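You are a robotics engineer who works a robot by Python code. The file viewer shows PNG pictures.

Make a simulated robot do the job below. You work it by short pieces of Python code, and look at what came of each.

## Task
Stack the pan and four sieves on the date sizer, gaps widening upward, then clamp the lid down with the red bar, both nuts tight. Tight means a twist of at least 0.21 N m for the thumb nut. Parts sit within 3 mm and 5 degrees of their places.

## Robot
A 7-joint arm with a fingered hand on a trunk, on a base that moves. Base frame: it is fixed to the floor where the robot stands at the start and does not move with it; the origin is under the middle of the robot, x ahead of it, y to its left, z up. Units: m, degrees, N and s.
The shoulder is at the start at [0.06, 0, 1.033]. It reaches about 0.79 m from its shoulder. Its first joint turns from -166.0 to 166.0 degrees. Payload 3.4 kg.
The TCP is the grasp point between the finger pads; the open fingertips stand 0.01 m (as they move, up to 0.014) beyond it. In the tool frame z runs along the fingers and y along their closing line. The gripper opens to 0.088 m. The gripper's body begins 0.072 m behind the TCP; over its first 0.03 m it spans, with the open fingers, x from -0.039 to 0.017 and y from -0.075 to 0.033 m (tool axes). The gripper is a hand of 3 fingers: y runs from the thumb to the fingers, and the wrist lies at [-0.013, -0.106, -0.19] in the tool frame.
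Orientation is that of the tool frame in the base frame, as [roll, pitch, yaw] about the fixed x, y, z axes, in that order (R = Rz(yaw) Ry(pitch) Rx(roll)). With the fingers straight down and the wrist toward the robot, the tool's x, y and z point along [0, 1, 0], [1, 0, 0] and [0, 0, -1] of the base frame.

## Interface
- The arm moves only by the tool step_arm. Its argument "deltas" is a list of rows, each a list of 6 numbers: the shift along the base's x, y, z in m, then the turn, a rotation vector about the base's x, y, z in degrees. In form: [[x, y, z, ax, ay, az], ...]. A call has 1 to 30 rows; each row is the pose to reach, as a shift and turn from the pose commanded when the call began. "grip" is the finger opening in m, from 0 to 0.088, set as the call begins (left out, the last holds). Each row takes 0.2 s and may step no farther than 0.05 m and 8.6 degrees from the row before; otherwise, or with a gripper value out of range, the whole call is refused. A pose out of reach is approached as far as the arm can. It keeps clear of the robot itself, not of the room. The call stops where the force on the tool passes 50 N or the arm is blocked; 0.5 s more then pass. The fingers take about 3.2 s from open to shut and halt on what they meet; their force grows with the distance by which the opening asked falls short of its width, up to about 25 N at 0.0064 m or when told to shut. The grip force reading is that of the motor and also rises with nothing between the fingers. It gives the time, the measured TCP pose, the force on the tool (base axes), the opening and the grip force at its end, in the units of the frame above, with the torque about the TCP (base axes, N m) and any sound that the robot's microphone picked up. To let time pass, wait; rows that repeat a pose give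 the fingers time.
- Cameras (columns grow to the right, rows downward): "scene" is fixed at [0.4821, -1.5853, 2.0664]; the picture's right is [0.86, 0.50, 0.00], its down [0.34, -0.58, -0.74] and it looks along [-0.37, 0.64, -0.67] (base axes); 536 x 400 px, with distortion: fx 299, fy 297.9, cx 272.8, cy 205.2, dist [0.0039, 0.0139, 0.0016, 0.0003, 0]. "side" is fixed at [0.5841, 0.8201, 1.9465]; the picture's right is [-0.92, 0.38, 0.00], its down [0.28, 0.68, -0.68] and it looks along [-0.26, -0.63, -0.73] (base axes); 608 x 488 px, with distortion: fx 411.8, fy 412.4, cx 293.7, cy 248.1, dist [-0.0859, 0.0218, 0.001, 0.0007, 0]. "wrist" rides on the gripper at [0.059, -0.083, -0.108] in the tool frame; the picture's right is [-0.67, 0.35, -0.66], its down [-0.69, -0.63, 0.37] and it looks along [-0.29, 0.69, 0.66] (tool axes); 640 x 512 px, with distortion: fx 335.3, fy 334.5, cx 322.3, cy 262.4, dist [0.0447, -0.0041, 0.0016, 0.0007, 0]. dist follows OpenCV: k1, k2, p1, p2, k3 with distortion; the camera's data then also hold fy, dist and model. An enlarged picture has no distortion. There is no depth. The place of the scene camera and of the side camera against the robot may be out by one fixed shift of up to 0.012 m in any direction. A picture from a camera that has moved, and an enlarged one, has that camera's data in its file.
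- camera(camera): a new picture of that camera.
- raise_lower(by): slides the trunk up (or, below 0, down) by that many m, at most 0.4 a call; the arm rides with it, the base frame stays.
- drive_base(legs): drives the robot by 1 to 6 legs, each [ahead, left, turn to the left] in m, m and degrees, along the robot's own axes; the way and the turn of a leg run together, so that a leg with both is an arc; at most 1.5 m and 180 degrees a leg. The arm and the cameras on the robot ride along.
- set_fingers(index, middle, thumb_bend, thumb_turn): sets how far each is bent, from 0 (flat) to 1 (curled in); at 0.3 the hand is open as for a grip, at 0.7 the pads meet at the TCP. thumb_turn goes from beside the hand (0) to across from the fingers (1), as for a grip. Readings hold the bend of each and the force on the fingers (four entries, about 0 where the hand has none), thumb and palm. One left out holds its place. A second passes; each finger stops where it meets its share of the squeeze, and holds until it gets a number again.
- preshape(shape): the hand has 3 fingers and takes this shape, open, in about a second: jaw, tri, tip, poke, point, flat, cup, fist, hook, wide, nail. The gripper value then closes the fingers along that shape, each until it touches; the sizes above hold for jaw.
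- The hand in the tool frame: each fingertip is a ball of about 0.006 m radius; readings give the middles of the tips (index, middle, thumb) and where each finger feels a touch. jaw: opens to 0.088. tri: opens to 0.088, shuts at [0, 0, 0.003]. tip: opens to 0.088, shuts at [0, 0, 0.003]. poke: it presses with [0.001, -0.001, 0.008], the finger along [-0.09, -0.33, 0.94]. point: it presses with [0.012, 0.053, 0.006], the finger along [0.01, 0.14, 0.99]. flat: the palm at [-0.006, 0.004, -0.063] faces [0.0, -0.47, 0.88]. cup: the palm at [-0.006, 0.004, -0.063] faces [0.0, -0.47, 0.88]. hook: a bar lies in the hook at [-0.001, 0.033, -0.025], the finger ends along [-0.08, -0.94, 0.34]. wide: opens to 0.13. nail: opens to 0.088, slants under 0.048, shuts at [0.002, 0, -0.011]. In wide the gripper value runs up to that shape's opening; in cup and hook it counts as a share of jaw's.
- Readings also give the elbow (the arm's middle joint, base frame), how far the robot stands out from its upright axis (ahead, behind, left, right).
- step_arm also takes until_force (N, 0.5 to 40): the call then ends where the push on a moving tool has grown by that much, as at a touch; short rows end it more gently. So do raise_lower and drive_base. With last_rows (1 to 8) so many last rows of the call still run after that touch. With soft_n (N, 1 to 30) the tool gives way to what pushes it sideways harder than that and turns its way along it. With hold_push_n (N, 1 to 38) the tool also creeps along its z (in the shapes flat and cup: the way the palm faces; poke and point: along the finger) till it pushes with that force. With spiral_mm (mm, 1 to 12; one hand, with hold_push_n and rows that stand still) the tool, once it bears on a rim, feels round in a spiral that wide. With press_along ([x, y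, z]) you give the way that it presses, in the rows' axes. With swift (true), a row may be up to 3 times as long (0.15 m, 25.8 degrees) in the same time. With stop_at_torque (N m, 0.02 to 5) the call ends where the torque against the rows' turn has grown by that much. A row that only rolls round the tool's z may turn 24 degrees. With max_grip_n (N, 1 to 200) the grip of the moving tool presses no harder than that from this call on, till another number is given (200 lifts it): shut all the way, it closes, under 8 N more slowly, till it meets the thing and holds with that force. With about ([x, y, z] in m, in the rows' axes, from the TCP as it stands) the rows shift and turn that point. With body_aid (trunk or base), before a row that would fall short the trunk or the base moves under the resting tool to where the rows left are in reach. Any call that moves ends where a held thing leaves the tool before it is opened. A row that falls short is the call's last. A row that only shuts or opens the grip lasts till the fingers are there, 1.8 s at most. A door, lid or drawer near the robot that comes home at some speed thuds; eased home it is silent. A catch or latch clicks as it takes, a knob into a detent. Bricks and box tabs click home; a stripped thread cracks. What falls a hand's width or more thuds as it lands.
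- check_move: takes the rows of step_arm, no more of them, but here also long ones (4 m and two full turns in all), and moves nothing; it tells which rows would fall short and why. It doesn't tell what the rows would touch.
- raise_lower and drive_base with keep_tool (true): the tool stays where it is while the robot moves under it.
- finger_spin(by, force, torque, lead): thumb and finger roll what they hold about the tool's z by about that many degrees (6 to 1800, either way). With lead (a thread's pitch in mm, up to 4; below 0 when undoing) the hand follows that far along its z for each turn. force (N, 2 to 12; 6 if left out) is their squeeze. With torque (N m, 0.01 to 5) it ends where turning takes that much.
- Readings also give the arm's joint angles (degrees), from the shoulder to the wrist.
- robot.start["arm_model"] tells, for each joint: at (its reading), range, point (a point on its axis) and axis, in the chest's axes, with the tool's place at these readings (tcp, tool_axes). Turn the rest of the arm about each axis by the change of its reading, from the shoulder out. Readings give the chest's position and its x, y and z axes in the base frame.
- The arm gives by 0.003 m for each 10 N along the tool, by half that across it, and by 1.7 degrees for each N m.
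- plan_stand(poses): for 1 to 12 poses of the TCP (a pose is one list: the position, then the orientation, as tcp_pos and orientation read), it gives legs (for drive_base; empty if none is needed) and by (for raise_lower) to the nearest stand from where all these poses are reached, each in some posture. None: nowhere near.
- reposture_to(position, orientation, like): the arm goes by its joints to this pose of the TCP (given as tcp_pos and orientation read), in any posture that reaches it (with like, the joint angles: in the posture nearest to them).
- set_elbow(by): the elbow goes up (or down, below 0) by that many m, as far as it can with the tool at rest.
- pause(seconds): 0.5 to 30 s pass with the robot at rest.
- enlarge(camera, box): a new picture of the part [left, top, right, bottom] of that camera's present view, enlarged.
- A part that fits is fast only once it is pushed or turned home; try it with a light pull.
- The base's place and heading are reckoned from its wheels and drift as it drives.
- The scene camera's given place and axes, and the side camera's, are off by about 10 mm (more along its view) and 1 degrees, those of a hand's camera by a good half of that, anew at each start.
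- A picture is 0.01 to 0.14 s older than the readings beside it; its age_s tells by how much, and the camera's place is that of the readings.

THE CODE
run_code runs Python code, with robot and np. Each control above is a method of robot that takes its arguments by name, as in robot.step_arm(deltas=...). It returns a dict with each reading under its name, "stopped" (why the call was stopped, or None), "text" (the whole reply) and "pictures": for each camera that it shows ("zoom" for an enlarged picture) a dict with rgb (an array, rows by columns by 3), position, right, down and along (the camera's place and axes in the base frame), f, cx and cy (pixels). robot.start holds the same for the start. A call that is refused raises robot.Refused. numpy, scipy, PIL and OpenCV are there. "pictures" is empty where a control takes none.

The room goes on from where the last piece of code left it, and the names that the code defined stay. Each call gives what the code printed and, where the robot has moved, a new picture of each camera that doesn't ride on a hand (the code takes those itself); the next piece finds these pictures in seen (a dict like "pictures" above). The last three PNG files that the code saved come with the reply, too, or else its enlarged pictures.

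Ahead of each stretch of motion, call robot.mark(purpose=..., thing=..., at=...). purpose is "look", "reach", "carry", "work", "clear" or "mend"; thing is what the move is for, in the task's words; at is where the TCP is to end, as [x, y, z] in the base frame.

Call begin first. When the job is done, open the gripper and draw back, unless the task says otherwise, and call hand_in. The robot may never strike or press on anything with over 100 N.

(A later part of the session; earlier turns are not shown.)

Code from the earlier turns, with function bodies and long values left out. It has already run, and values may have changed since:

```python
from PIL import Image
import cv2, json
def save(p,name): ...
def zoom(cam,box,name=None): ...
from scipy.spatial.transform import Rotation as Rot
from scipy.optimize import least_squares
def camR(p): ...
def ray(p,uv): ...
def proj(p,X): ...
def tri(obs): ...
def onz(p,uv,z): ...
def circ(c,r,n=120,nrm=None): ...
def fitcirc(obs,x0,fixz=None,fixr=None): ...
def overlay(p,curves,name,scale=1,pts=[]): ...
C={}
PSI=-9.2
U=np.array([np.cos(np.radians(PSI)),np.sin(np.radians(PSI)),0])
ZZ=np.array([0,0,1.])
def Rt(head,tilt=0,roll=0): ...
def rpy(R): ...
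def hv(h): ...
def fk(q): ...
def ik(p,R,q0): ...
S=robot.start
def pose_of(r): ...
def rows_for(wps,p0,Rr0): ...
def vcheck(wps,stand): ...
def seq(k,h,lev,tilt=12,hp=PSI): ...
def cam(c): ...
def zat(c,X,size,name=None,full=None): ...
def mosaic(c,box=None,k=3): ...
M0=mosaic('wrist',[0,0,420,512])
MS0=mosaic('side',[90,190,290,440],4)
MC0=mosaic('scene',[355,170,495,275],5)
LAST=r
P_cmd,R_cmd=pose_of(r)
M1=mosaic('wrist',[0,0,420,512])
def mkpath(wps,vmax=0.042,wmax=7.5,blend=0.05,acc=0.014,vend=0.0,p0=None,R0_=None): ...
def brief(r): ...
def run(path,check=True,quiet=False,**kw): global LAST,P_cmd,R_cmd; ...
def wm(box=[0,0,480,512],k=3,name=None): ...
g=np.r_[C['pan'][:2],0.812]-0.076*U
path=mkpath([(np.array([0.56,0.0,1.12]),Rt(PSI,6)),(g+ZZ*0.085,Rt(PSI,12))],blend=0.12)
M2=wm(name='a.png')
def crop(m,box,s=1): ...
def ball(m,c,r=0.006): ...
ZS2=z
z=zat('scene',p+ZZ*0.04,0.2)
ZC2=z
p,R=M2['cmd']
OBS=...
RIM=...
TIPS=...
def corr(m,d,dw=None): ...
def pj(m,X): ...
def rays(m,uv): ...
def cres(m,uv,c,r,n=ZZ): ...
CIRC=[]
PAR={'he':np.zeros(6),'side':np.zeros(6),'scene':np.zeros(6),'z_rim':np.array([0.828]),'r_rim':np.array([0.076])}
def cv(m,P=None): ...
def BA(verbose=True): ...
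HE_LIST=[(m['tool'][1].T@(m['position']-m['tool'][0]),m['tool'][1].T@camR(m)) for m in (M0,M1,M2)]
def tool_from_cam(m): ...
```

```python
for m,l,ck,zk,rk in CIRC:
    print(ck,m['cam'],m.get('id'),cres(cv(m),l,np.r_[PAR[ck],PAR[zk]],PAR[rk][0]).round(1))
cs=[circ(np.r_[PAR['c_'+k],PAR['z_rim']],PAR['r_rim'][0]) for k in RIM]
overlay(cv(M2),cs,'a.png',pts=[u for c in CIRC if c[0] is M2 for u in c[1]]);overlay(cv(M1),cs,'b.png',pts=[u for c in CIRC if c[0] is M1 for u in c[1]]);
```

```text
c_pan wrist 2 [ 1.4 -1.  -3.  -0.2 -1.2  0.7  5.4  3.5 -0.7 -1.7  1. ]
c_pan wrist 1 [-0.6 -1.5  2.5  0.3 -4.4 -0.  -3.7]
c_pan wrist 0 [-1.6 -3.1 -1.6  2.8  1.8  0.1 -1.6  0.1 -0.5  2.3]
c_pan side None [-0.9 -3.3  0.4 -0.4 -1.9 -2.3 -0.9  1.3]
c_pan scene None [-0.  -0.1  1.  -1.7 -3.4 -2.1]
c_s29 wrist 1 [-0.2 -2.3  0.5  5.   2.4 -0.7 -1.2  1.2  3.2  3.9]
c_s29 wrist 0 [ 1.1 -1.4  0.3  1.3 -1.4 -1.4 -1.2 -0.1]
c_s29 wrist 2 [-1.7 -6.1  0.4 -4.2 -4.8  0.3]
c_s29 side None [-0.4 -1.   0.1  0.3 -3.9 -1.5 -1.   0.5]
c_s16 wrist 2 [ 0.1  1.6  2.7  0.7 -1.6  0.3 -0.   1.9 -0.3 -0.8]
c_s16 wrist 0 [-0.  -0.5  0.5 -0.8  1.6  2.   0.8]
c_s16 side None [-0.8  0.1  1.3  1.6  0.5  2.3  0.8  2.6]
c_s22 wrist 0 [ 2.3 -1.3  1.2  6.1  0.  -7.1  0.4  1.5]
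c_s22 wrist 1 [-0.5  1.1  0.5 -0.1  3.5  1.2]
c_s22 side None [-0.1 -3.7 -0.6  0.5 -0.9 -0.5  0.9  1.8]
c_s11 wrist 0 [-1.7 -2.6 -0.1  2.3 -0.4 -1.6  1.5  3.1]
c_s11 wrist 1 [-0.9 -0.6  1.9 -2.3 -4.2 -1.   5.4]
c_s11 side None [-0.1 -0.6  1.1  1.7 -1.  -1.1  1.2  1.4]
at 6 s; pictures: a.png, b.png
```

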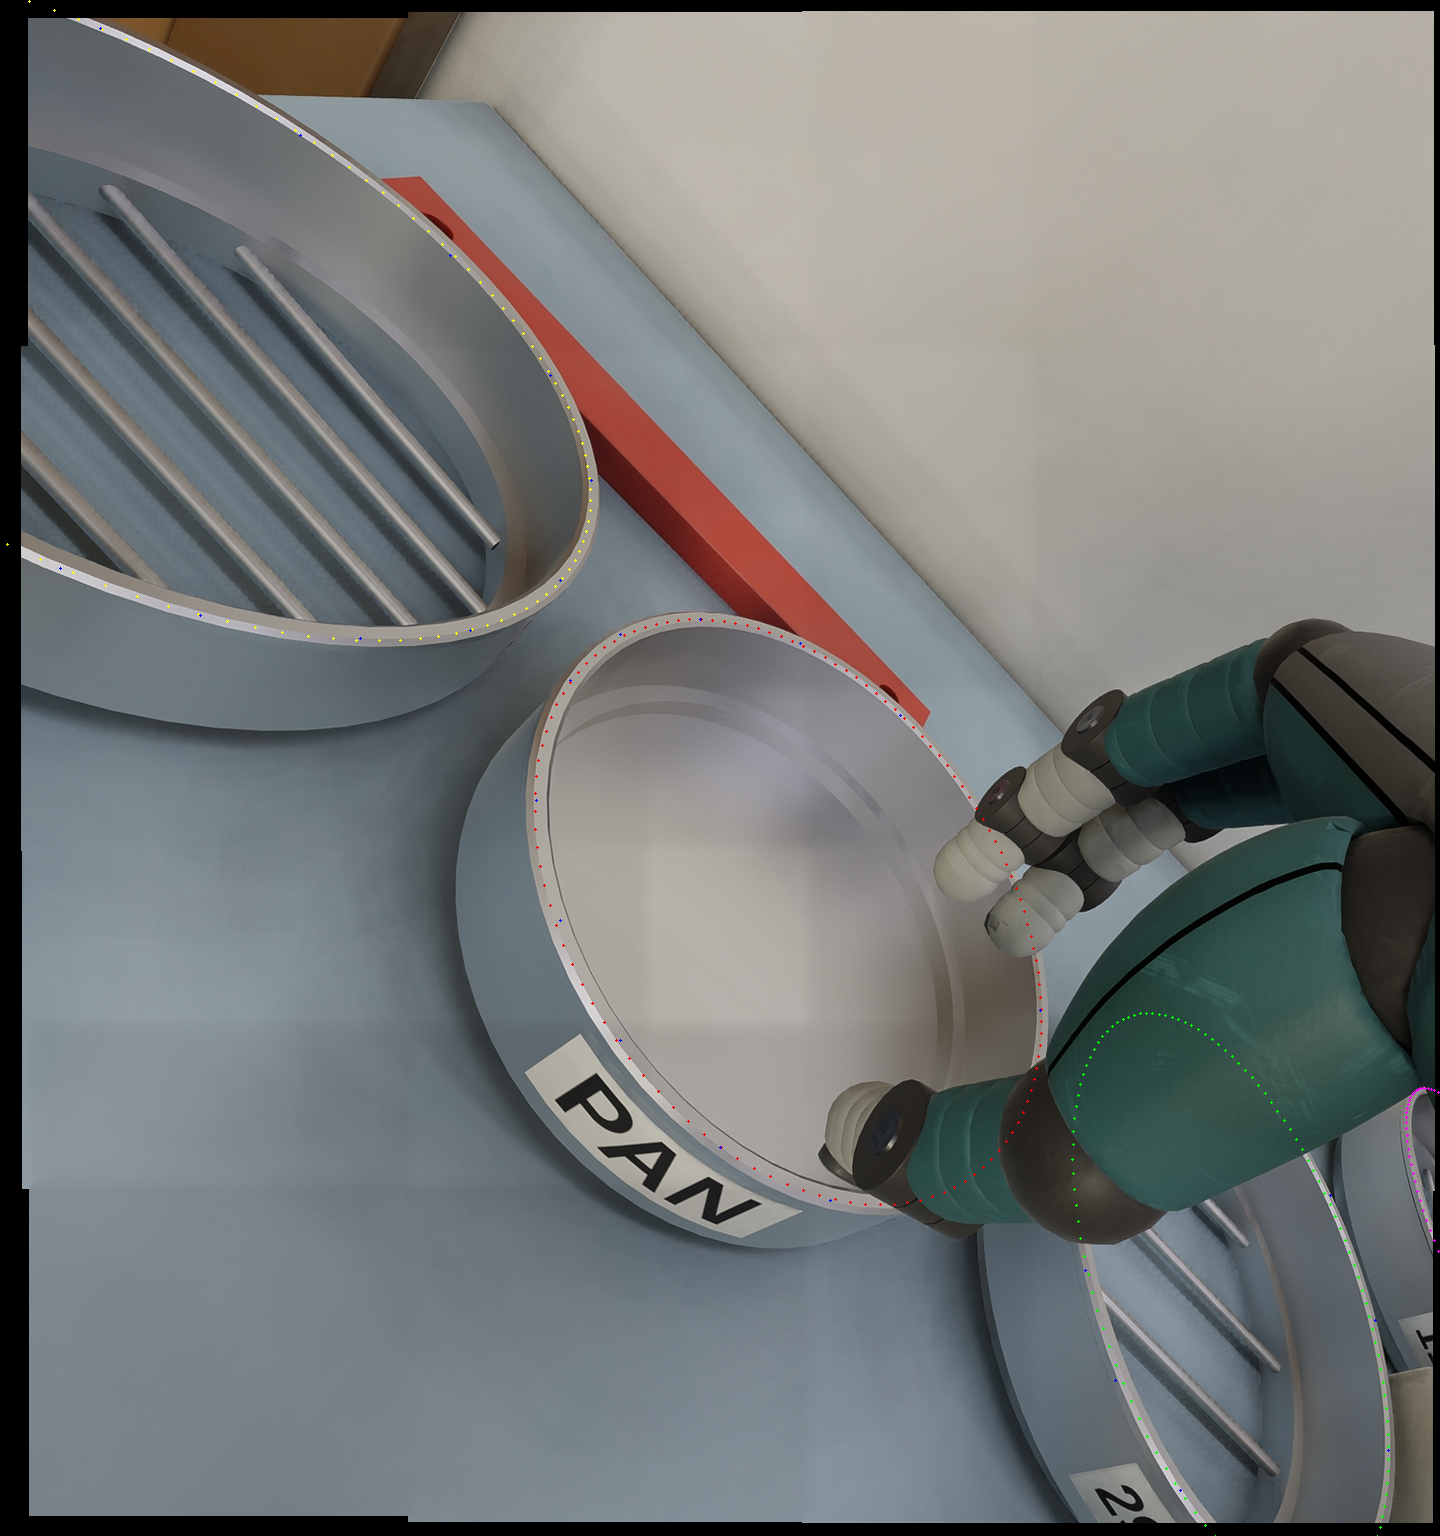

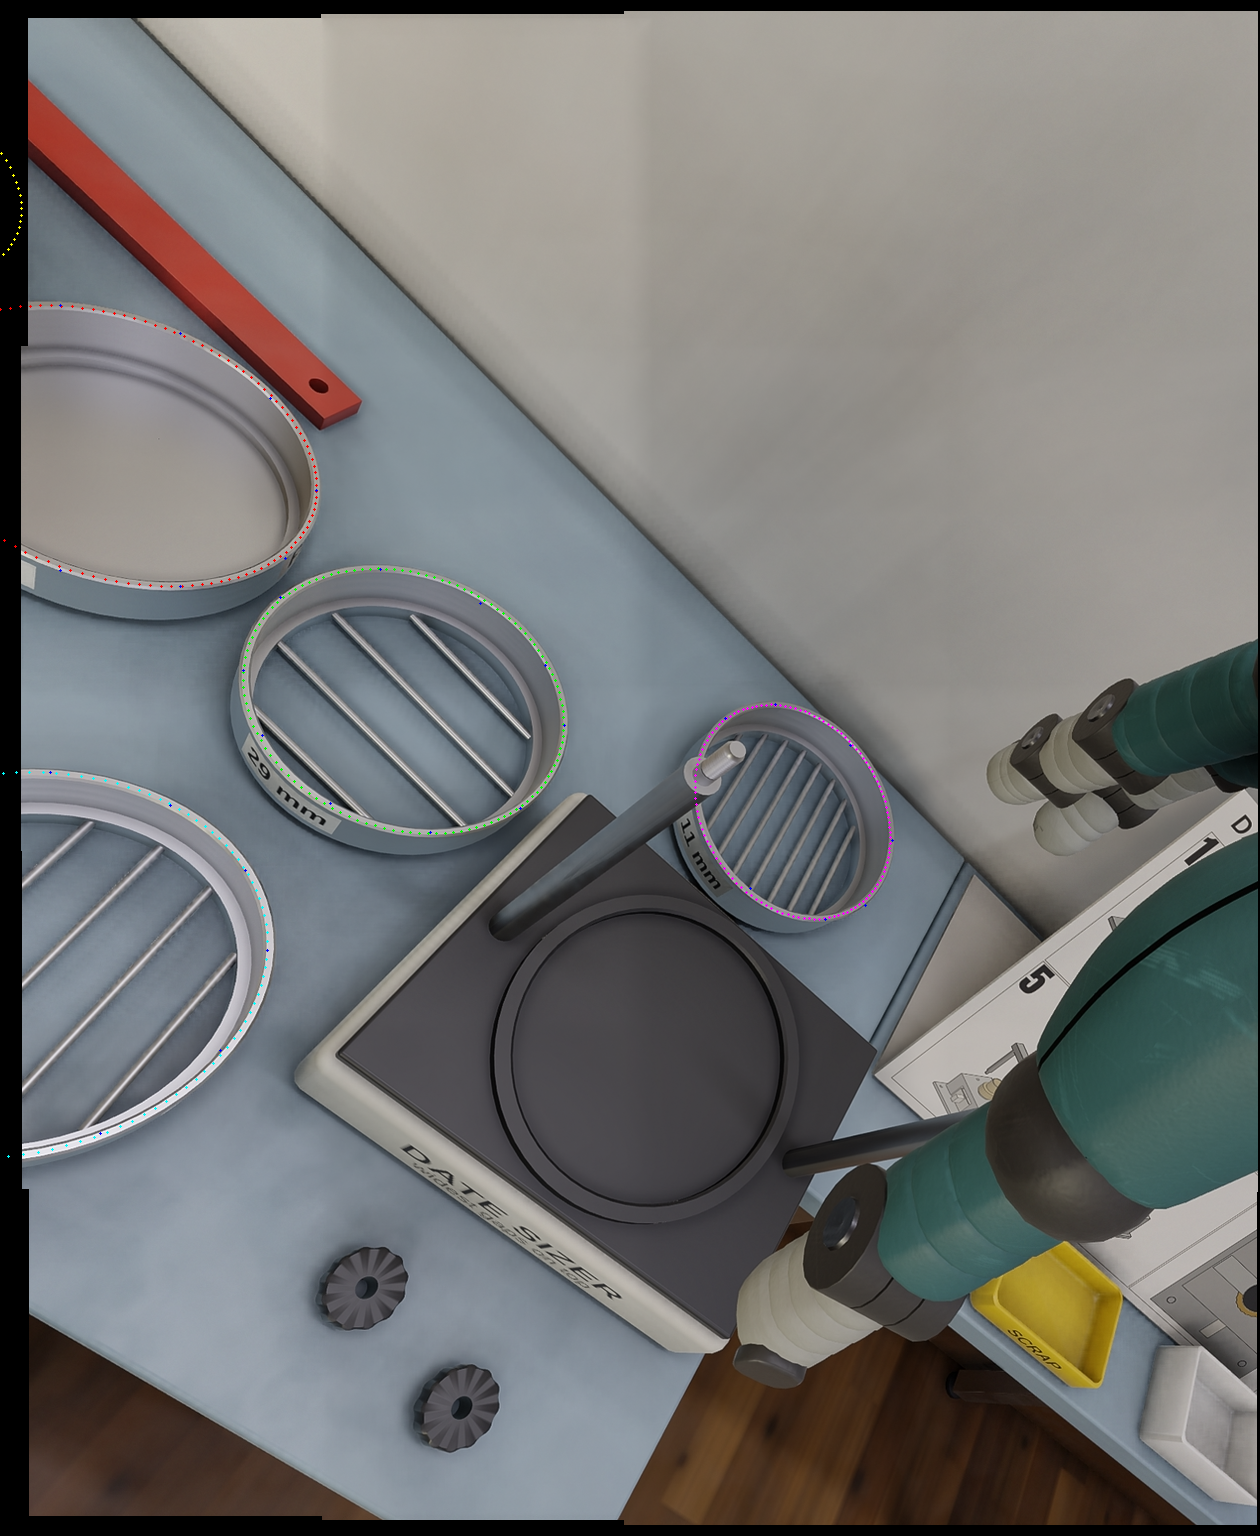

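```python
from scipy.ndimage import map_coordinates,gaussian_filter,gaussian_filter1d
def frame(n):
    n=np.array(n,float)/np.linalg.norm(n);a=U-(U@n)*n;a/=np.linalg.norm(a);return a,np.cross(n,a),n
def unwrap(m,c,rs,zs,n=ZZ,na=360):
    a,b,n=frame(n);t=np.radians(np.arange(na)*360/na)
    rs,zs=np.broadcast_arrays(rs,zs)
    X=c+(np.cos(t)[None,:,None]*a+np.sin(t)[None,:,None]*b)*rs[:,None,None]+zs[:,None,None]*n
    uv=pj(m,X.reshape(-1,3)).reshape(len(rs),na,2).astype(np.float32)
    return cv2.remap(np.asarray(m['rgb']).astype(np.uint8),uv[...,0],uv[...,1],cv2.INTER_LINEAR),uv
rs=np.arange(0.068,0.081,0.0001)
ims=[unwrap(cv(m),np.r_[PAR['c_'+k],PAR['z_rim']],rs,0,na=1080)[0] for m,k in [(M2,'pan'),(M2,'s16'),(M1,'s29'),(M0,'s22'),(MS0,'s16')]]
rs2=np.arange(0.062,0.090,0.0001)
ring_c=np.mean([PAR[k] for k in('pl_nl','pl_fr','pl_fl','pl_nr')],0);print(ring_c)
ims+=[(unwrap(cv(m),ring_c+ZZ*0.005,rs2,0,na=1080)[0].astype(float)*2.5).clip(0,255).astype(np.uint8) for m in (M1,M0)]
Image.fromarray(np.vstack([np.vstack([i,np.zeros((4,1080,3),np.uint8)]) for i in ims])).save('a.png')
zs=-np.arange(-0.003,0.04,0.0001)
ims=[unwrap(cv(M2),np.r_[PAR['c_'+k],PAR['z_rim']],r_,zs,na=1080)[0] for k,r_ in [('pan',0.0762),('s16',0.0762),('s16',0.073)]]
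Image.fromarray(np.vstack(ims)).save('b.png')
```

```text
[ 0.5607 -0.276   0.8606]
at 6 s; pictures: a.png, b.png
```

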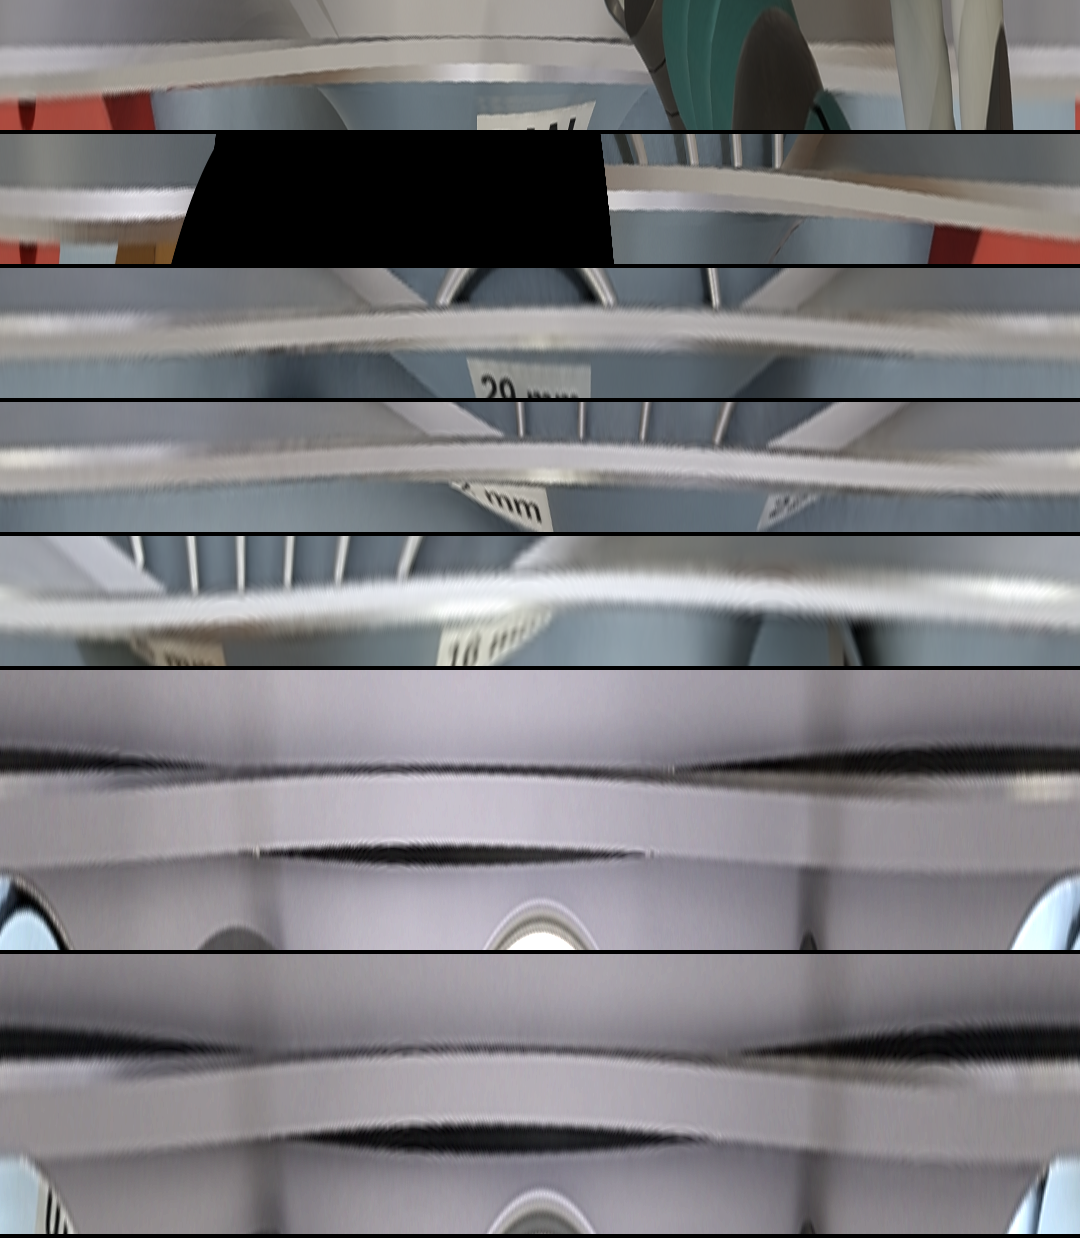

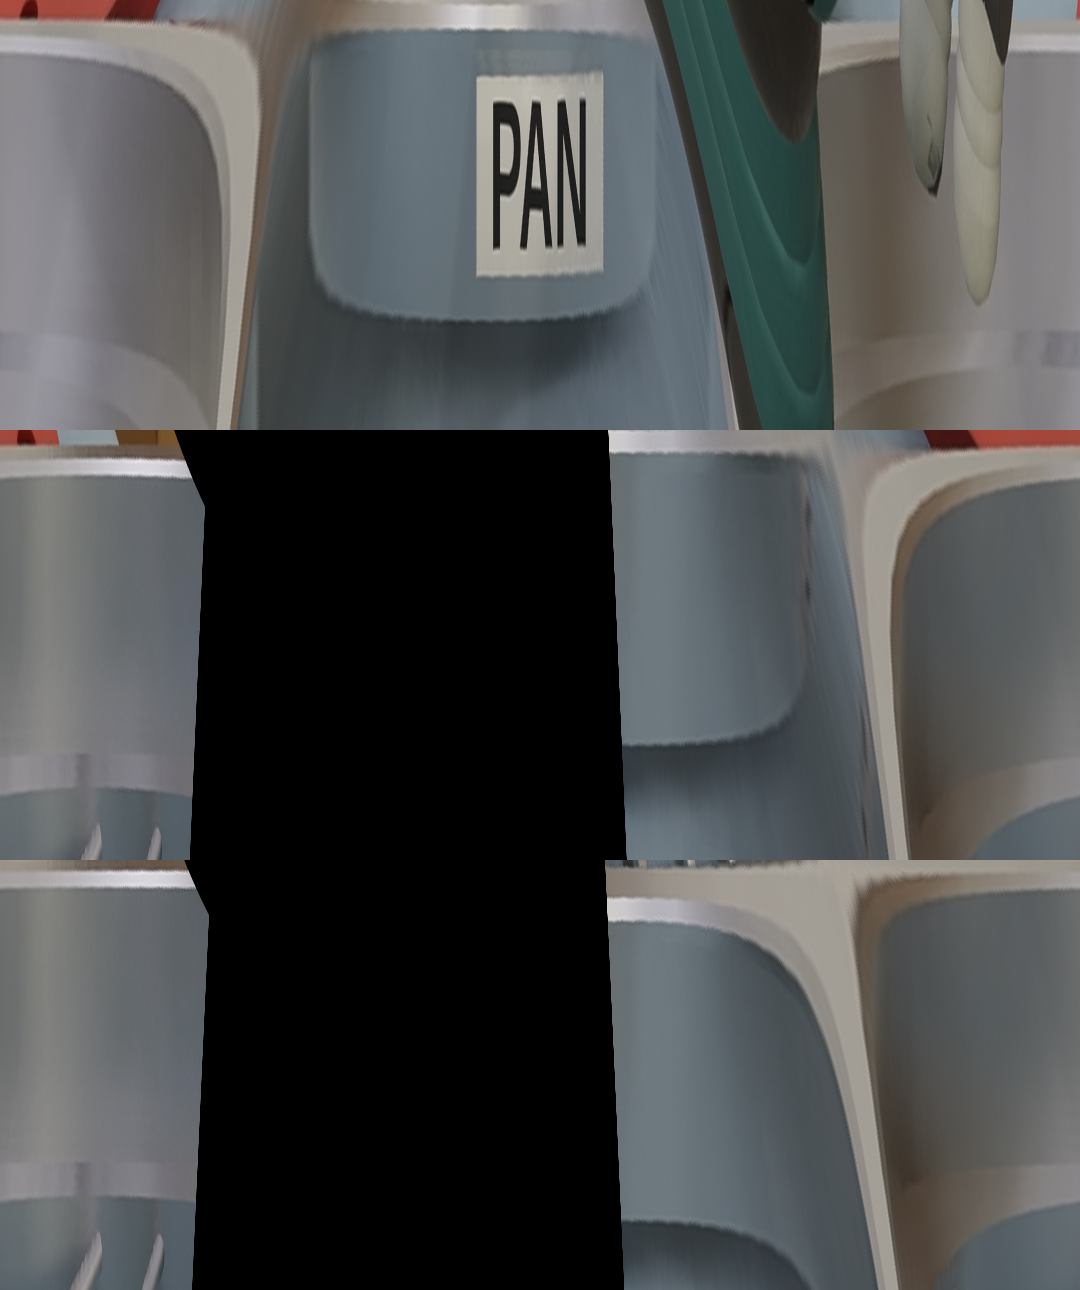

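```python
WT=0.002;CH=0.0008
def edge_pts(m,c,n,edges,r0,win,na=180,mask=None,minc=4):
    # edges: function k-> list of (offset array, sign, valid); returns centre-line image points
    a,b,n=frame(n);t=np.radians(np.arange(na)*360/na);er=np.cos(t)[:,None]*a+np.sin(t)[:,None]*b
    v=c+r0*er-m['position'];k=(v*er).sum(1)/(-(v@n))
    if '_g' not in m: m['_g']=cv2.GaussianBlur(np.asarray(m['rgb']).astype(np.float32),(0,0),0.8)
    im=m['_g'];H,W=im.shape[:2];out=[];ang=[]
    for off,sg,valid in edges(k):
        u0=pj(m,c+(r0+off)[:,None]*er);tt=pj(m,c+(r0+off)[:,None]*er+1e-5*np.cross(n,er))-u0;tt/=np.linalg.norm(tt,axis=1)[:,None]
        nn=np.c_[tt[:,1],-tt[:,0]];du=((pj(m,c+(r0+off+1e-4)[:,None]*er)-u0)*nn).sum(1)/1e-4;nn*=np.sign(du)[:,None];du=np.abs(du)
        s=np.arange(-win,win+0.01,0.25);uv=(u0[:,None,:]+s[None,:,None]*nn[:,None,:]).astype(np.float32)
        col=cv2.remap(im,uv[...,0],uv[...,1],cv2.INTER_CUBIC)
        g=np.gradient(col@np.array([0.6,0.4,0.0]),axis=1)*4
        g=np.abs(g) if sg==0 else g*sg
        for i in range(na):
            j=int(np.argmax(g[i]))
            if not valid[i] or j in(0,len(s)-1) or g[i,j]<minc or col[i].sum(1).min()<6: continue
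            if mask is not None and mask(u0[i],np.degrees(t[i])): continue
            out.append(pj(m,c+r0*er[i])[0]+s[j]*nn[i]);ang.append(i)
    return np.array(out).reshape(-1,2)
def rim_edges(k):
    ok=np.ones(len(k),bool)
    return [(np.minimum(-WT-CH*k,-WT+CH),1,ok),(np.maximum(WT-CH*k,WT-CH),-1,ok)]
def fit_rim(m,c,n=ZZ,free='xy',r=None,wins=(8,5,3,2.5),edges=rim_edges,mask=None,minc=3):
    r=r or PAR['r_rim'][0];c=np.array(c,float);n=np.array(n,float)
    for w in wins:
        uv=edge_pts(m,c,n,edges,r,w,mask=mask,minc=minc)
        def un(x):
            cc=c+np.r_[x[:2],x[2] if 'z' in free else 0];nn=n+np.r_[x[3:5],0] if 'n' in free else n
            return cc,nn/np.linalg.norm(nn)
        s=least_squares(lambda x:cres(m,uv,un(x)[0],r,un(x)[1]),np.zeros(5),x_scale=0.001,loss='cauchy',f_scale=max(0.6,w/5))
        c,n=un(s.x)
    good=np.abs(s.fun)<1.2
    return c,n,uv[good],float(np.std(s.fun[good]))
for it in range(2):
    CIRC=[]
    for k,o in RIM.items():
        for m in [x[0] for x in o]+([MC0] if k in('s29','s16','s22') else []):
            c,n,uv,e=fit_rim(cv(m),np.r_[PAR['c_'+k],PAR['z_rim']+(0.0008 if it==0 else 0)],free='xyz',wins=(4,3,2) if m['cam']=='wrist' else (2.5,2))
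            if it: print(k,m['cam'],m.get('id'),c,len(uv),round(e,2))
            CIRC.append((m,uv[::3],'c_'+k,'z_rim','r_rim'))
    BA(it==1)
```

```text
pan wrist 2 [0.6933 0.0773 0.8379] 199 0.55
pan wrist 1 [0.6927 0.0769 0.839 ] 221 0.45
pan wrist 0 [0.6929 0.0771 0.8387] 345 0.47
pan side None [0.693  0.0802 0.8422] 289 0.51
pan scene None [0.6934 0.0779 0.8375] 326 0.37
s29 wrist 1 [ 0.6669 -0.0856  0.8388] 275 0.49
s29 wrist 0 [ 0.6677 -0.0855  0.8377] 268 0.42
s29 wrist 2 [ 0.6675 -0.0856  0.8381] 126 0.69
s29 side None [ 0.6676 -0.0854  0.8384] 337 0.49
s29 scene None [ 0.6675 -0.084   0.8368] 303 0.43
s16 wrist 2 [0.7196 0.24   0.8379] 141 0.58
s16 wrist 0 [0.72   0.2406 0.8372] 195 0.48
s16 side None [0.7193 0.2408 0.8393] 272 0.54
s16 scene None [0.7192 0.2405 0.8378] 346 0.38
s22 wrist 0 [ 0.4831 -0.0451  0.8388] 245 0.49
s22 wrist 1 [ 0.4847 -0.0448  0.8341] 155 0.33
s22 side None [ 0.4835 -0.0456  0.8379] 324 0.5
s22 scene None [ 0.4833 -0.0392  0.8335] 317 0.37
s11 wrist 0 [ 0.7562 -0.2987  0.8375] 334 0.47
s11 wrist 1 [ 0.7549 -0.2983  0.8391] 323 0.49
s11 side None [ 0.7558 -0.3001  0.8367] 328 0.47
bar_fr [[0.8, 0.1], [0.1, -0.1], [0.4, -0.0], [0.6, 3.1], [-1.1, -0.3]]
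bar_nl [[-1.3, 0.6], [-1.9, -0.4], [-0.1, -0.6]]
postA [[0.2, -0.5], [-0.8, 1.9], [-1.8, -0.4], [2.9, -0.7]]
pl_nl [[0.4, 0.7], [-0.3, 0.6], [-0.7, 1.2], [4.7, -2.0]]
pl_nr [[-1.1, -0.9], [0.6, -0.3], [0.4, -1.9], [-1.8, 0.6]]
tip wrist 0 [-0. -0.]; tip wrist 1 [ 0.3 -0.6]; tip wrist 2 [-0.5  0.2]; tip wrist 2 [-0.5 -0.2]; tip wrist 1 [ 0.4 -1.5]; tip wrist 0 [ 0.1 -0.8]; tip side 0 [-0.1 -0.4]; tip side 2 [ 0.8 -0.5]; tip scene 2 [-1.4  0.7]; tip scene 1 [-0.1  0.4]; 
he [ 0.0009 -0.004  -0.0098 -0.0029 -0.0017 -0.0062] +- [0.3 0.5 0.7 1.9 1.1 1.4]
side [-0.002  -0.0048  0.018  -0.0023 -0.0009  0.007 ] +- [2.8 2.6 2.1 1.8 2.2 1.9]
scene [ 0.0098  0.0082 -0.0092  0.0074 -0.0082 -0.0029] +- [4.  4.  5.1 2.2 2.4 1.9]
z_rim [0.8381] +- [0.5]
r_rim [0.0742] +- [0.1]
c_pan [0.6933 0.0773] +- [0.4 0.5]
c_s29 [ 0.6674 -0.0856] +- [0.5 0.5]
c_s16 [0.7195 0.2401] +- [0.5 0.6]
c_s22 [ 0.4834 -0.0449] +- [0.5 0.5]
c_s11 [ 0.7555 -0.2986] +- [1.  0.7]
bar_fr [0.8231 0.0423 0.8102] +- [0.7 0.7 0.7]
bar_nr [0.796  0.0477 0.809 ] +- [0.8 0.8 1. ]
bar_fl [0.8597 0.2667 0.8101] +- [0.8 0.9 0.7]
bar_nl [0.8325 0.2716 0.8089] +- [0.9 0.9 0.9]
hole1 [0.8125 0.0611 0.8104] +- [0.7 0.7 0.9]
hole2 [0.8436 0.2528 0.8103] +- [0.8 0.9 0.9]
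tab_fl [0.9609 0.2894 0.7975] +- [1.5 1.1 1. ]
nut1 [ 0.4277 -0.222   0.8164] +- [0.8 0.8 1.2]
nut2 [ 0.4006 -0.2839  0.8166] +- [0.9 0.9 1.2]
postA [ 0.5777 -0.181   1.0785] +- [0.9 0.6 0.8]
pl_nl [ 0.494  -0.1533  0.8589] +- [0.8 0.6 1.4]
pl_fr [ 0.6279 -0.3987  0.8604] +- [1.2 1.  1. ]
pl_fl [ 0.6622 -0.1799  0.8604] +- [0.9 0.6 1. ]
pl_nr [ 0.4578 -0.372   0.8611] +- [1.1 1.  1.2]
s29e [ 0.7036 -0.1412  0.805 ] +- [0.8 0.7 0.7]
s16a [0.7787 0.2666 0.8065] +- [1.8 1.1 1.5]
s16b [0.7686 0.2898 0.8027] +- [2.1 1.4 1.7]
s16c [0.7535 0.1826 0.8042] +- [0.8 0.6 0.8]
v0 [ 0.0019 -0.0002 -0.0007 -0.0008  0.0011  0.0044] +- [0.7 0.8 0.5 0.8 1.  1. ]
v1 [-0.0004 -0.0003  0.0001  0.0003  0.0003  0.0005] +- [0.5 0.4 0.4 0.8 0.8 0.9]
v2 [-0.0002 -0.0001  0.      0.0002 -0.0007 -0.0012] +- [0.4 0.4 0.3 0.8 0.9 1. ]
at 6 s; pictures: none, as the robot has not moved
```

```python
p,R=tool_from_cam(M2)
for k,a,b in [('DIP',(998,797),(396,472)),('PIP',(1090,720),(384,440)),('MCP',(1305,665),(415,360)),('thIP',(887,1132),(596,432)),('thMCP',(1090,1152),(590,370))]:
    X,e=tri([(cv(M2),a),(cv(ZS2),np.array(b)/1.5)]);print(k,R.T@(X-p),e)
def ring_edges(k):
    return [(np.zeros(len(k)),-1,np.ones(len(k),bool))]
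for m in (M1,M0,MS0,MC0):
    for rr in (0.0800,0.0805,0.081):
        c,n,uv,e=fit_rim(cv(m),ring_c+np.array([0.001,0,0.005]),r=rr,free='xyz',edges=ring_edges,wins=(4,3,2),minc=1.2)
        print(m['cam'],m.get('id'),rr,c,len(uv),round(e,2))
```

```text
DIP [ 0.0103  0.0306 -0.0066] [0.0, 0.0]
PIP [ 0.0126  0.0344 -0.0286] [0.0003, 0.0003]
MCP [ 0.0089  0.0248 -0.0659] [0.0006, 0.0006]
thIP [ 0.0075 -0.0338 -0.0158] [0.0001, 0.0001]
thMCP [-0.0031 -0.032  -0.0378] [0.0008, 0.0008]
wrist 1 0.08 [ 0.5598 -0.2754  0.8697] 179 0.24
wrist 1 0.0805 [ 0.561  -0.2764  0.8668] 178 0.25
wrist 1 0.081 [ 0.5622 -0.2774  0.8637] 179 0.25
wrist 0 0.08 [ 0.5594 -0.2756  0.8696] 168 0.24
wrist 0 0.0805 [ 0.5612 -0.2764  0.8667] 168 0.25
wrist 0 0.081 [ 0.5632 -0.2774  0.8636] 168 0.23
side None 0.08 [ 0.5613 -0.2689  0.8735] 169 0.26
side None 0.0805 [ 0.5612 -0.2754  0.8671] 169 0.26
side None 0.081 [ 0.561  -0.2825  0.8601] 170 0.26
scene None 0.08 [ 0.5608 -0.2827  0.8732] 169 0.24
scene None 0.0805 [ 0.5612 -0.2748  0.8659] 170 0.25
scene None 0.081 [ 0.5617 -0.2667  0.8586] 168 0.24
at 6 s; pictures: none, as the robot has not moved
```

```python
PAR['c_ring']=np.array([0.5611,-0.2763]);PAR['z_ring']=np.array([0.8667]);PAR['r_ring']=np.array([0.0805])
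for m in (M1,M0,MS0,MC0):
    c,n,uv,e=fit_rim(cv(m),np.r_[PAR['c_ring'],0.8667],r=0.0805,free='xyz',edges=ring_edges,wins=(3,2),minc=1.2);CIRC.append((m,uv[::3],'c_ring','z_ring','r_ring'))
def grasp_pose(c,head,tilt,depth=0.016):
    R=Rt(head,tilt);w=np.r_[c[:2],0.838-depth]-0.0742*hv(head)
    return w+R@np.array([0.002,0.0007,-0.003]),R
g,Rg=grasp_pose(PAR['c_pan'],PSI,12)
robot.mark(purpose='reach',thing='pan',at=list(map(float,g)))
r=run(mkpath([(g+ZZ*0.035,Rg),(g,Rg)],blend=0.02),grip=0.022)
def hold(n=1,**kw): return run([(P_cmd,R_cmd)]*n,check=False,**kw)
r=hold(1,grip=0.0);print(r['text'])
M3=wm(name='a.png');M3['id']=3
```

```text
t 7.5 stopped: None | tcp [0.6209, 0.0924, 0.8259] [167.8, -0.1, 80.8] | cmd [0.6204 0.0911 0.8251] [168.    0.   80.8] 
   F [-0.4, 1.0, 0.0] T [0.01, 0.02, -0.01] gap 0.0216 gf 0.2 ff [0.0, 0.1, 0.0, 0.1, 0.0, 0.0] 
   q [37.4, 40.1, 57.6, 133.5, -135.6, 45.4, 126.3] elbow [0.3376, -0.0588, 1.2198] chest z 1.0323
   >> joints allow a turn about the tool's z of: [100.0, -360.0]
t 9.0 stopped: None | tcp [0.6208, 0.0922, 0.8255] [167.9, -0.1, 80.8] | cmd [0.6204 0.0911 0.8251] [168.    0.   80.8] 
   F [-0.5, -1.0, -0.3] T [0.02, 0.02, -0.02] gap 0.0016 gf 25.3 ff [15.5, 6.4, 0.0, 0.1, 22.1, 0.1] 
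   q [37.4, 40.1, 57.5, 133.5, -135.6, 45.4, 126.2] elbow [0.3376, -0.0588, 1.2198] chest z 1.0322
   >> mean force: [0.11, 0.32, 0.24] | touch: [[0.0063, 0.0025, 0.003], [-0.0097, 0.0026, 0.0027], [-0.0005, -0.0026, 0.002]] | joints allow a turn about the tool's z of: [100.0, -360.0]
t: 9.0
tcp_pos: [0.6208, 0.0922, 0.8255]
orientation: [167.9, -0.1, 80.8]
ft_force: [-0.5, -1.0, -0.3]
mean force: [0.11, 0.32, 0.24]
torque: [0.02, 0.02, -0.02]
finger_gap: 0.0016
gripper_force: 25.3
shape: jaw
bend: [0.7, 0.7, 0.69, 1.0]
finger forces: [15.5, 6.4, 0.0, 0.1, 22.1, 0.1]
fingertips: [[0.006, 0.0049, 0.0038], [-0.0082, 0.0066, 0.003], [0.0017, -0.0059, 0.0019]]
touch: [[0.0063, 0.0025, 0.003], [-0.0097, 0.0026, 0.0027], [-0.0005, -0.0026, 0.002]]
joint angles: [37.4, 40.1, 57.5, 133.5, -135.6, 45.4, 126.2]
elbow: [0.3376, -0.0588, 1.2198]
joints allow a turn about the tool's z of: [100.0, -360.0]
trunk travel left (down, up): [-0.506, 0.084]
robot x, y, heading: [0.1343, 0.0607, -9.1]
stands out: [0.512, 0.264, 0.272, 0.276]
chest position: [0.133, 0.0617, 1.0322]
chest axes: [[0.9879, -0.1549, 0.0002], [0.1549, 0.9879, -0.0005], [-0.0001, 0.0005, 1.0]]
at 9 s; pictures: scene, side, a.png
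```

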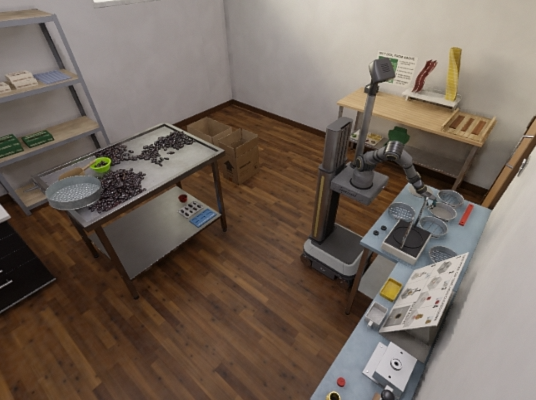

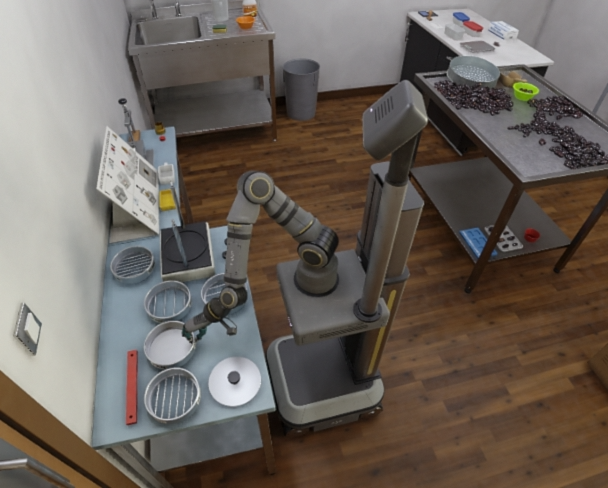

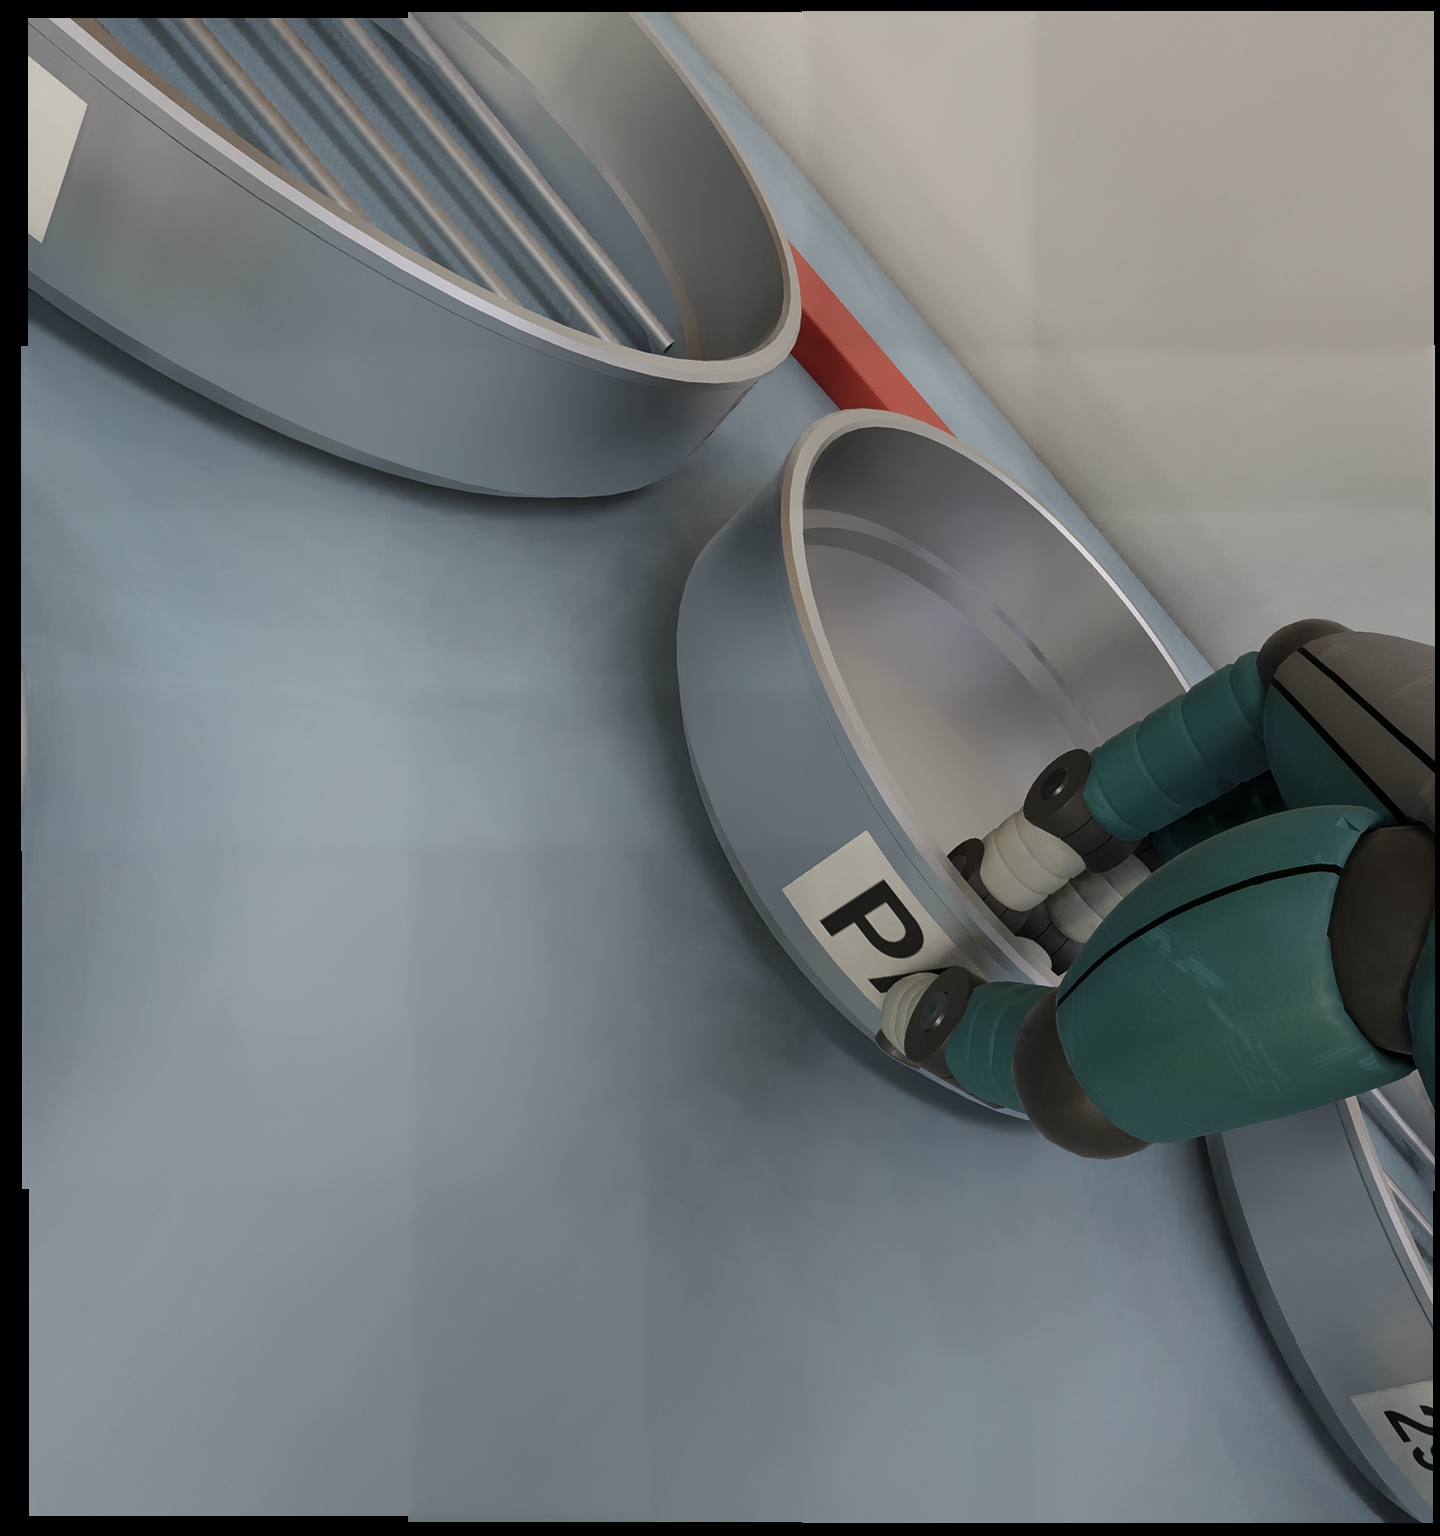

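```python
def handmask(u,a):
    return (u[0]>940 and u[1]>735) or (u[0]>1170 and u[1]>620)
def tilt_of(n,head=PSI):
    return np.degrees(np.arcsin([n@hv(head),n@hv(head+90)])).round(2)
c,n,uv,e=fit_rim(cv(M3),np.r_[PAR['c_pan'],0.838],free='xyzn',wins=(16,10,6,4,3),mask=handmask);print(c,tilt_of(n),len(uv),e)
robot.mark(purpose='carry',thing='pan',at=[0.488,-0.2625,0.886])
r=run(mkpath([(P_cmd+ZZ*0.05,R_cmd)],acc=0.008))
M4=wm([150,60,480,420],name='a.png')
zat('scene',P_cmd+U*0.05,0.25,'b.png');
```

```text
[0.6929 0.0772 0.8398] [ 0.39 -0.1 ] 120 0.5660517884364771
t 10.4 stopped: None | tcp [0.6213, 0.0902, 0.8757] [168.2, -0.1, 80.9] | cmd [0.6204 0.0911 0.8751] [168.    0.   80.8] 
   F [0.5, 0.6, -2.0] T [-0.01, 0.21, 0.0] gap 0.0005 gf 25.1 ff [16.8, 9.2, 0.1, 0.0, 26.1, 0.0] 
   q [43.4, 27.1, 64.8, 133.9, -122.4, 35.7, 120.5] elbow [0.2979, -0.034, 1.2579] chest z 1.0322
   >> touch: [[0.0055, 0.0018, 0.0018], [-0.009, 0.0053, 0.0017], [0.0, -0.0025, 0.0031]] | joints allow a turn about the tool's z of: [190.0, -360.0]
at 10 s; pictures: scene, side, a.png, b.png
```

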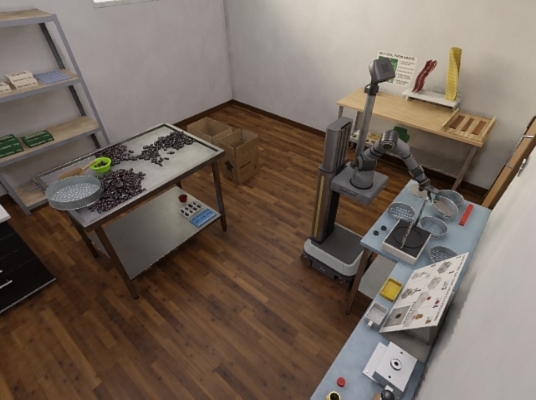

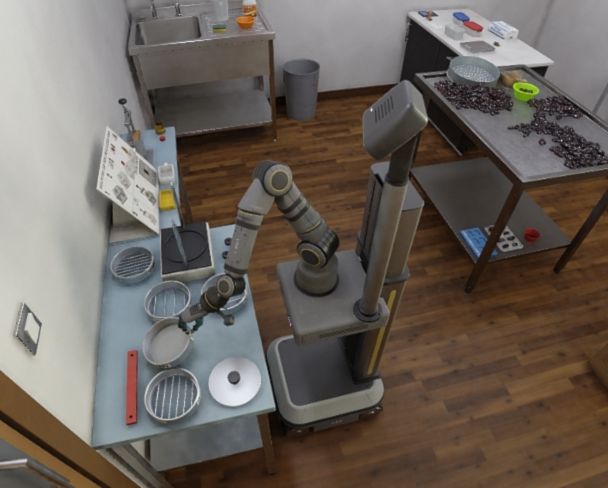

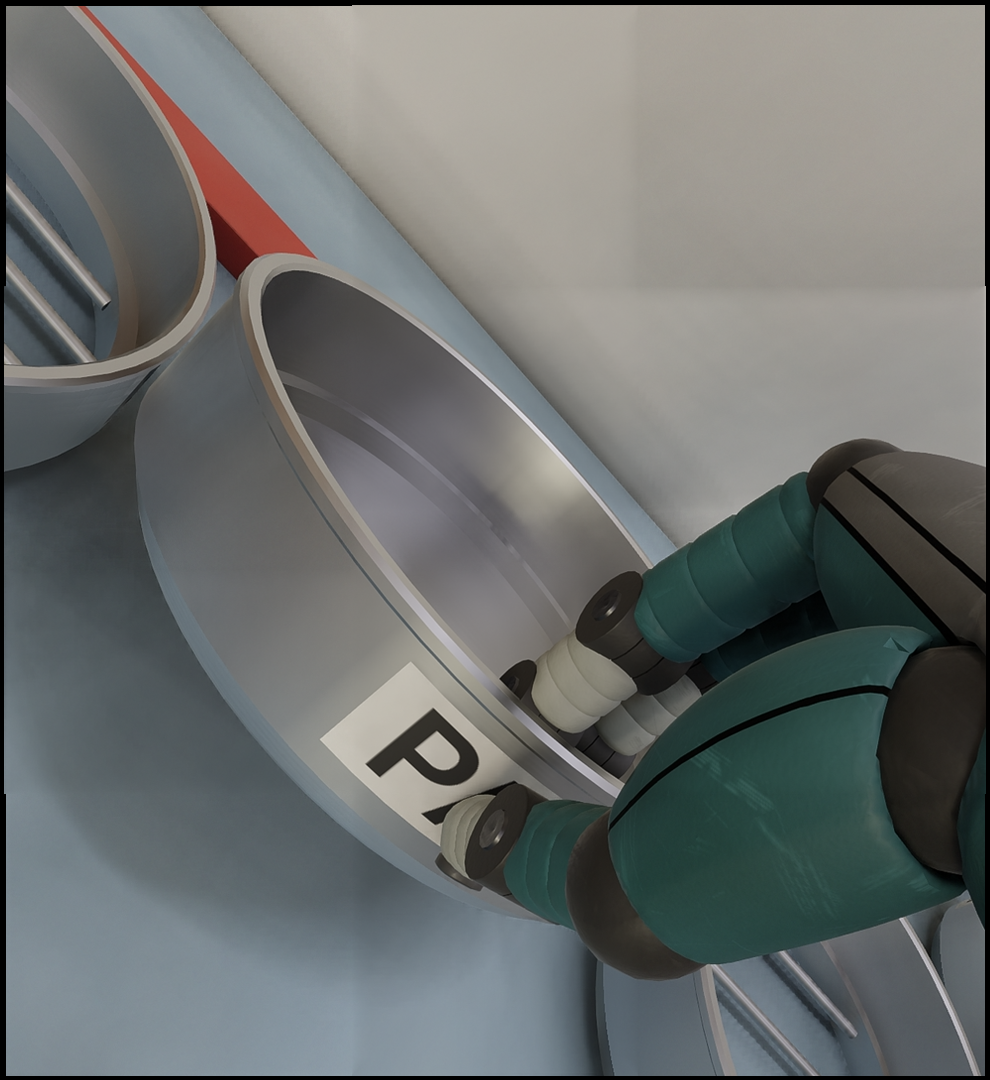

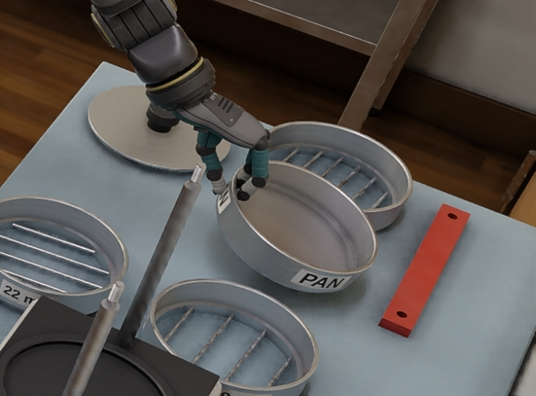

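```python
def mk_mask(m):
    ox=322.3*3-m['cx'];oy=262.4*3-m['cy']
    return lambda u,a: handmask((u[0]+ox,u[1]+oy),a)
def fit_manual(m,uv,c,n,r=0.0742):
    s=least_squares(lambda x:cres(m,uv,x[:3],r,np.r_[x[3:],1]/np.linalg.norm(np.r_[x[3:],1])),np.r_[c,n[:2]/n[2]],x_scale=0.001)
    return s.x[:3],np.r_[s.x[3:],1]/np.linalg.norm(np.r_[s.x[3:],1])
def fit_held(m,droops=np.arange(-4,30,2.),depths=(0.012,0.016,0.02),base=12):
    p,R=tool_from_cam(m);mm=cv(m);best=[]
    piv=p+R@np.array([-0.002,0,0.003])
    for d in droops:
        for dep in depths:
            a=np.radians(base+d);n=R@np.array([0,np.sin(a),-np.cos(a)]);e=R@np.array([0,np.cos(a),np.sin(a)])
            try:
                c,n,uv,er=fit_rim(mm,piv+n*dep+e*0.0742,n,free='xyzn',wins=(20,12,7,4,3),mask=mk_mask(m));best.append((len(uv),c,n,er))
            except Exception as ex: pass
    best.sort(key=lambda b:-b[0]);return best
b=fit_held(M4,droops=np.arange(8,24,3.))
for x in b[:5]: print(x[0],x[1],tilt_of(x[2]),x[3])
_,c,n,_=b[0]
print('lowest foot',circ(c-n*0.038,0.071,nrm=n)[:,2].min())
overlay(cv(M4),[circ(c,0.0742,nrm=n),circ(c-n*0.030,0.0762,nrm=n),circ(c-n*0.038,0.070,nrm=n)],'a.png')
for cn in('side','scene'):
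    z=zat(cn,c,0.2);z['cam']=cn;c2,n2,uv,e=fit_rim(cv(z),c,n,free='xyn',wins=(5,3,2));print(cn,c2,tilt_of(n2),len(uv),e)
print(LAST['fingertips'])
```

```text
114 [0.7482 0.0782 0.8513] [14.65  2.79] 0.3294213627481388
106 [0.6962 0.0851 0.8723] [12.47  0.92] 0.5031347479206015
101 [0.6979 0.0851 0.8714] [12.33  1.03] 0.5072638804921547
95 [0.6945 0.0848 0.8732] [12.6   0.74] 0.5137969953439794
72 [0.9246 0.0584 0.7228] [26.9   7.56] 0.5421029757440206
lowest foot 0.796332361007534
side [0.7486 0.0794 0.8513] [15.84  2.  ] 22 0.5316007814839853
scene [0.746  0.0784 0.8513] [15.29  2.6 ] 36 0.7369293008073572
[[0.0056, 0.0038, 0.0032], [-0.008, 0.0072, 0.004], [-0.001, -0.0046, 0.0012]]
at 10 s; pictures: a.png
```

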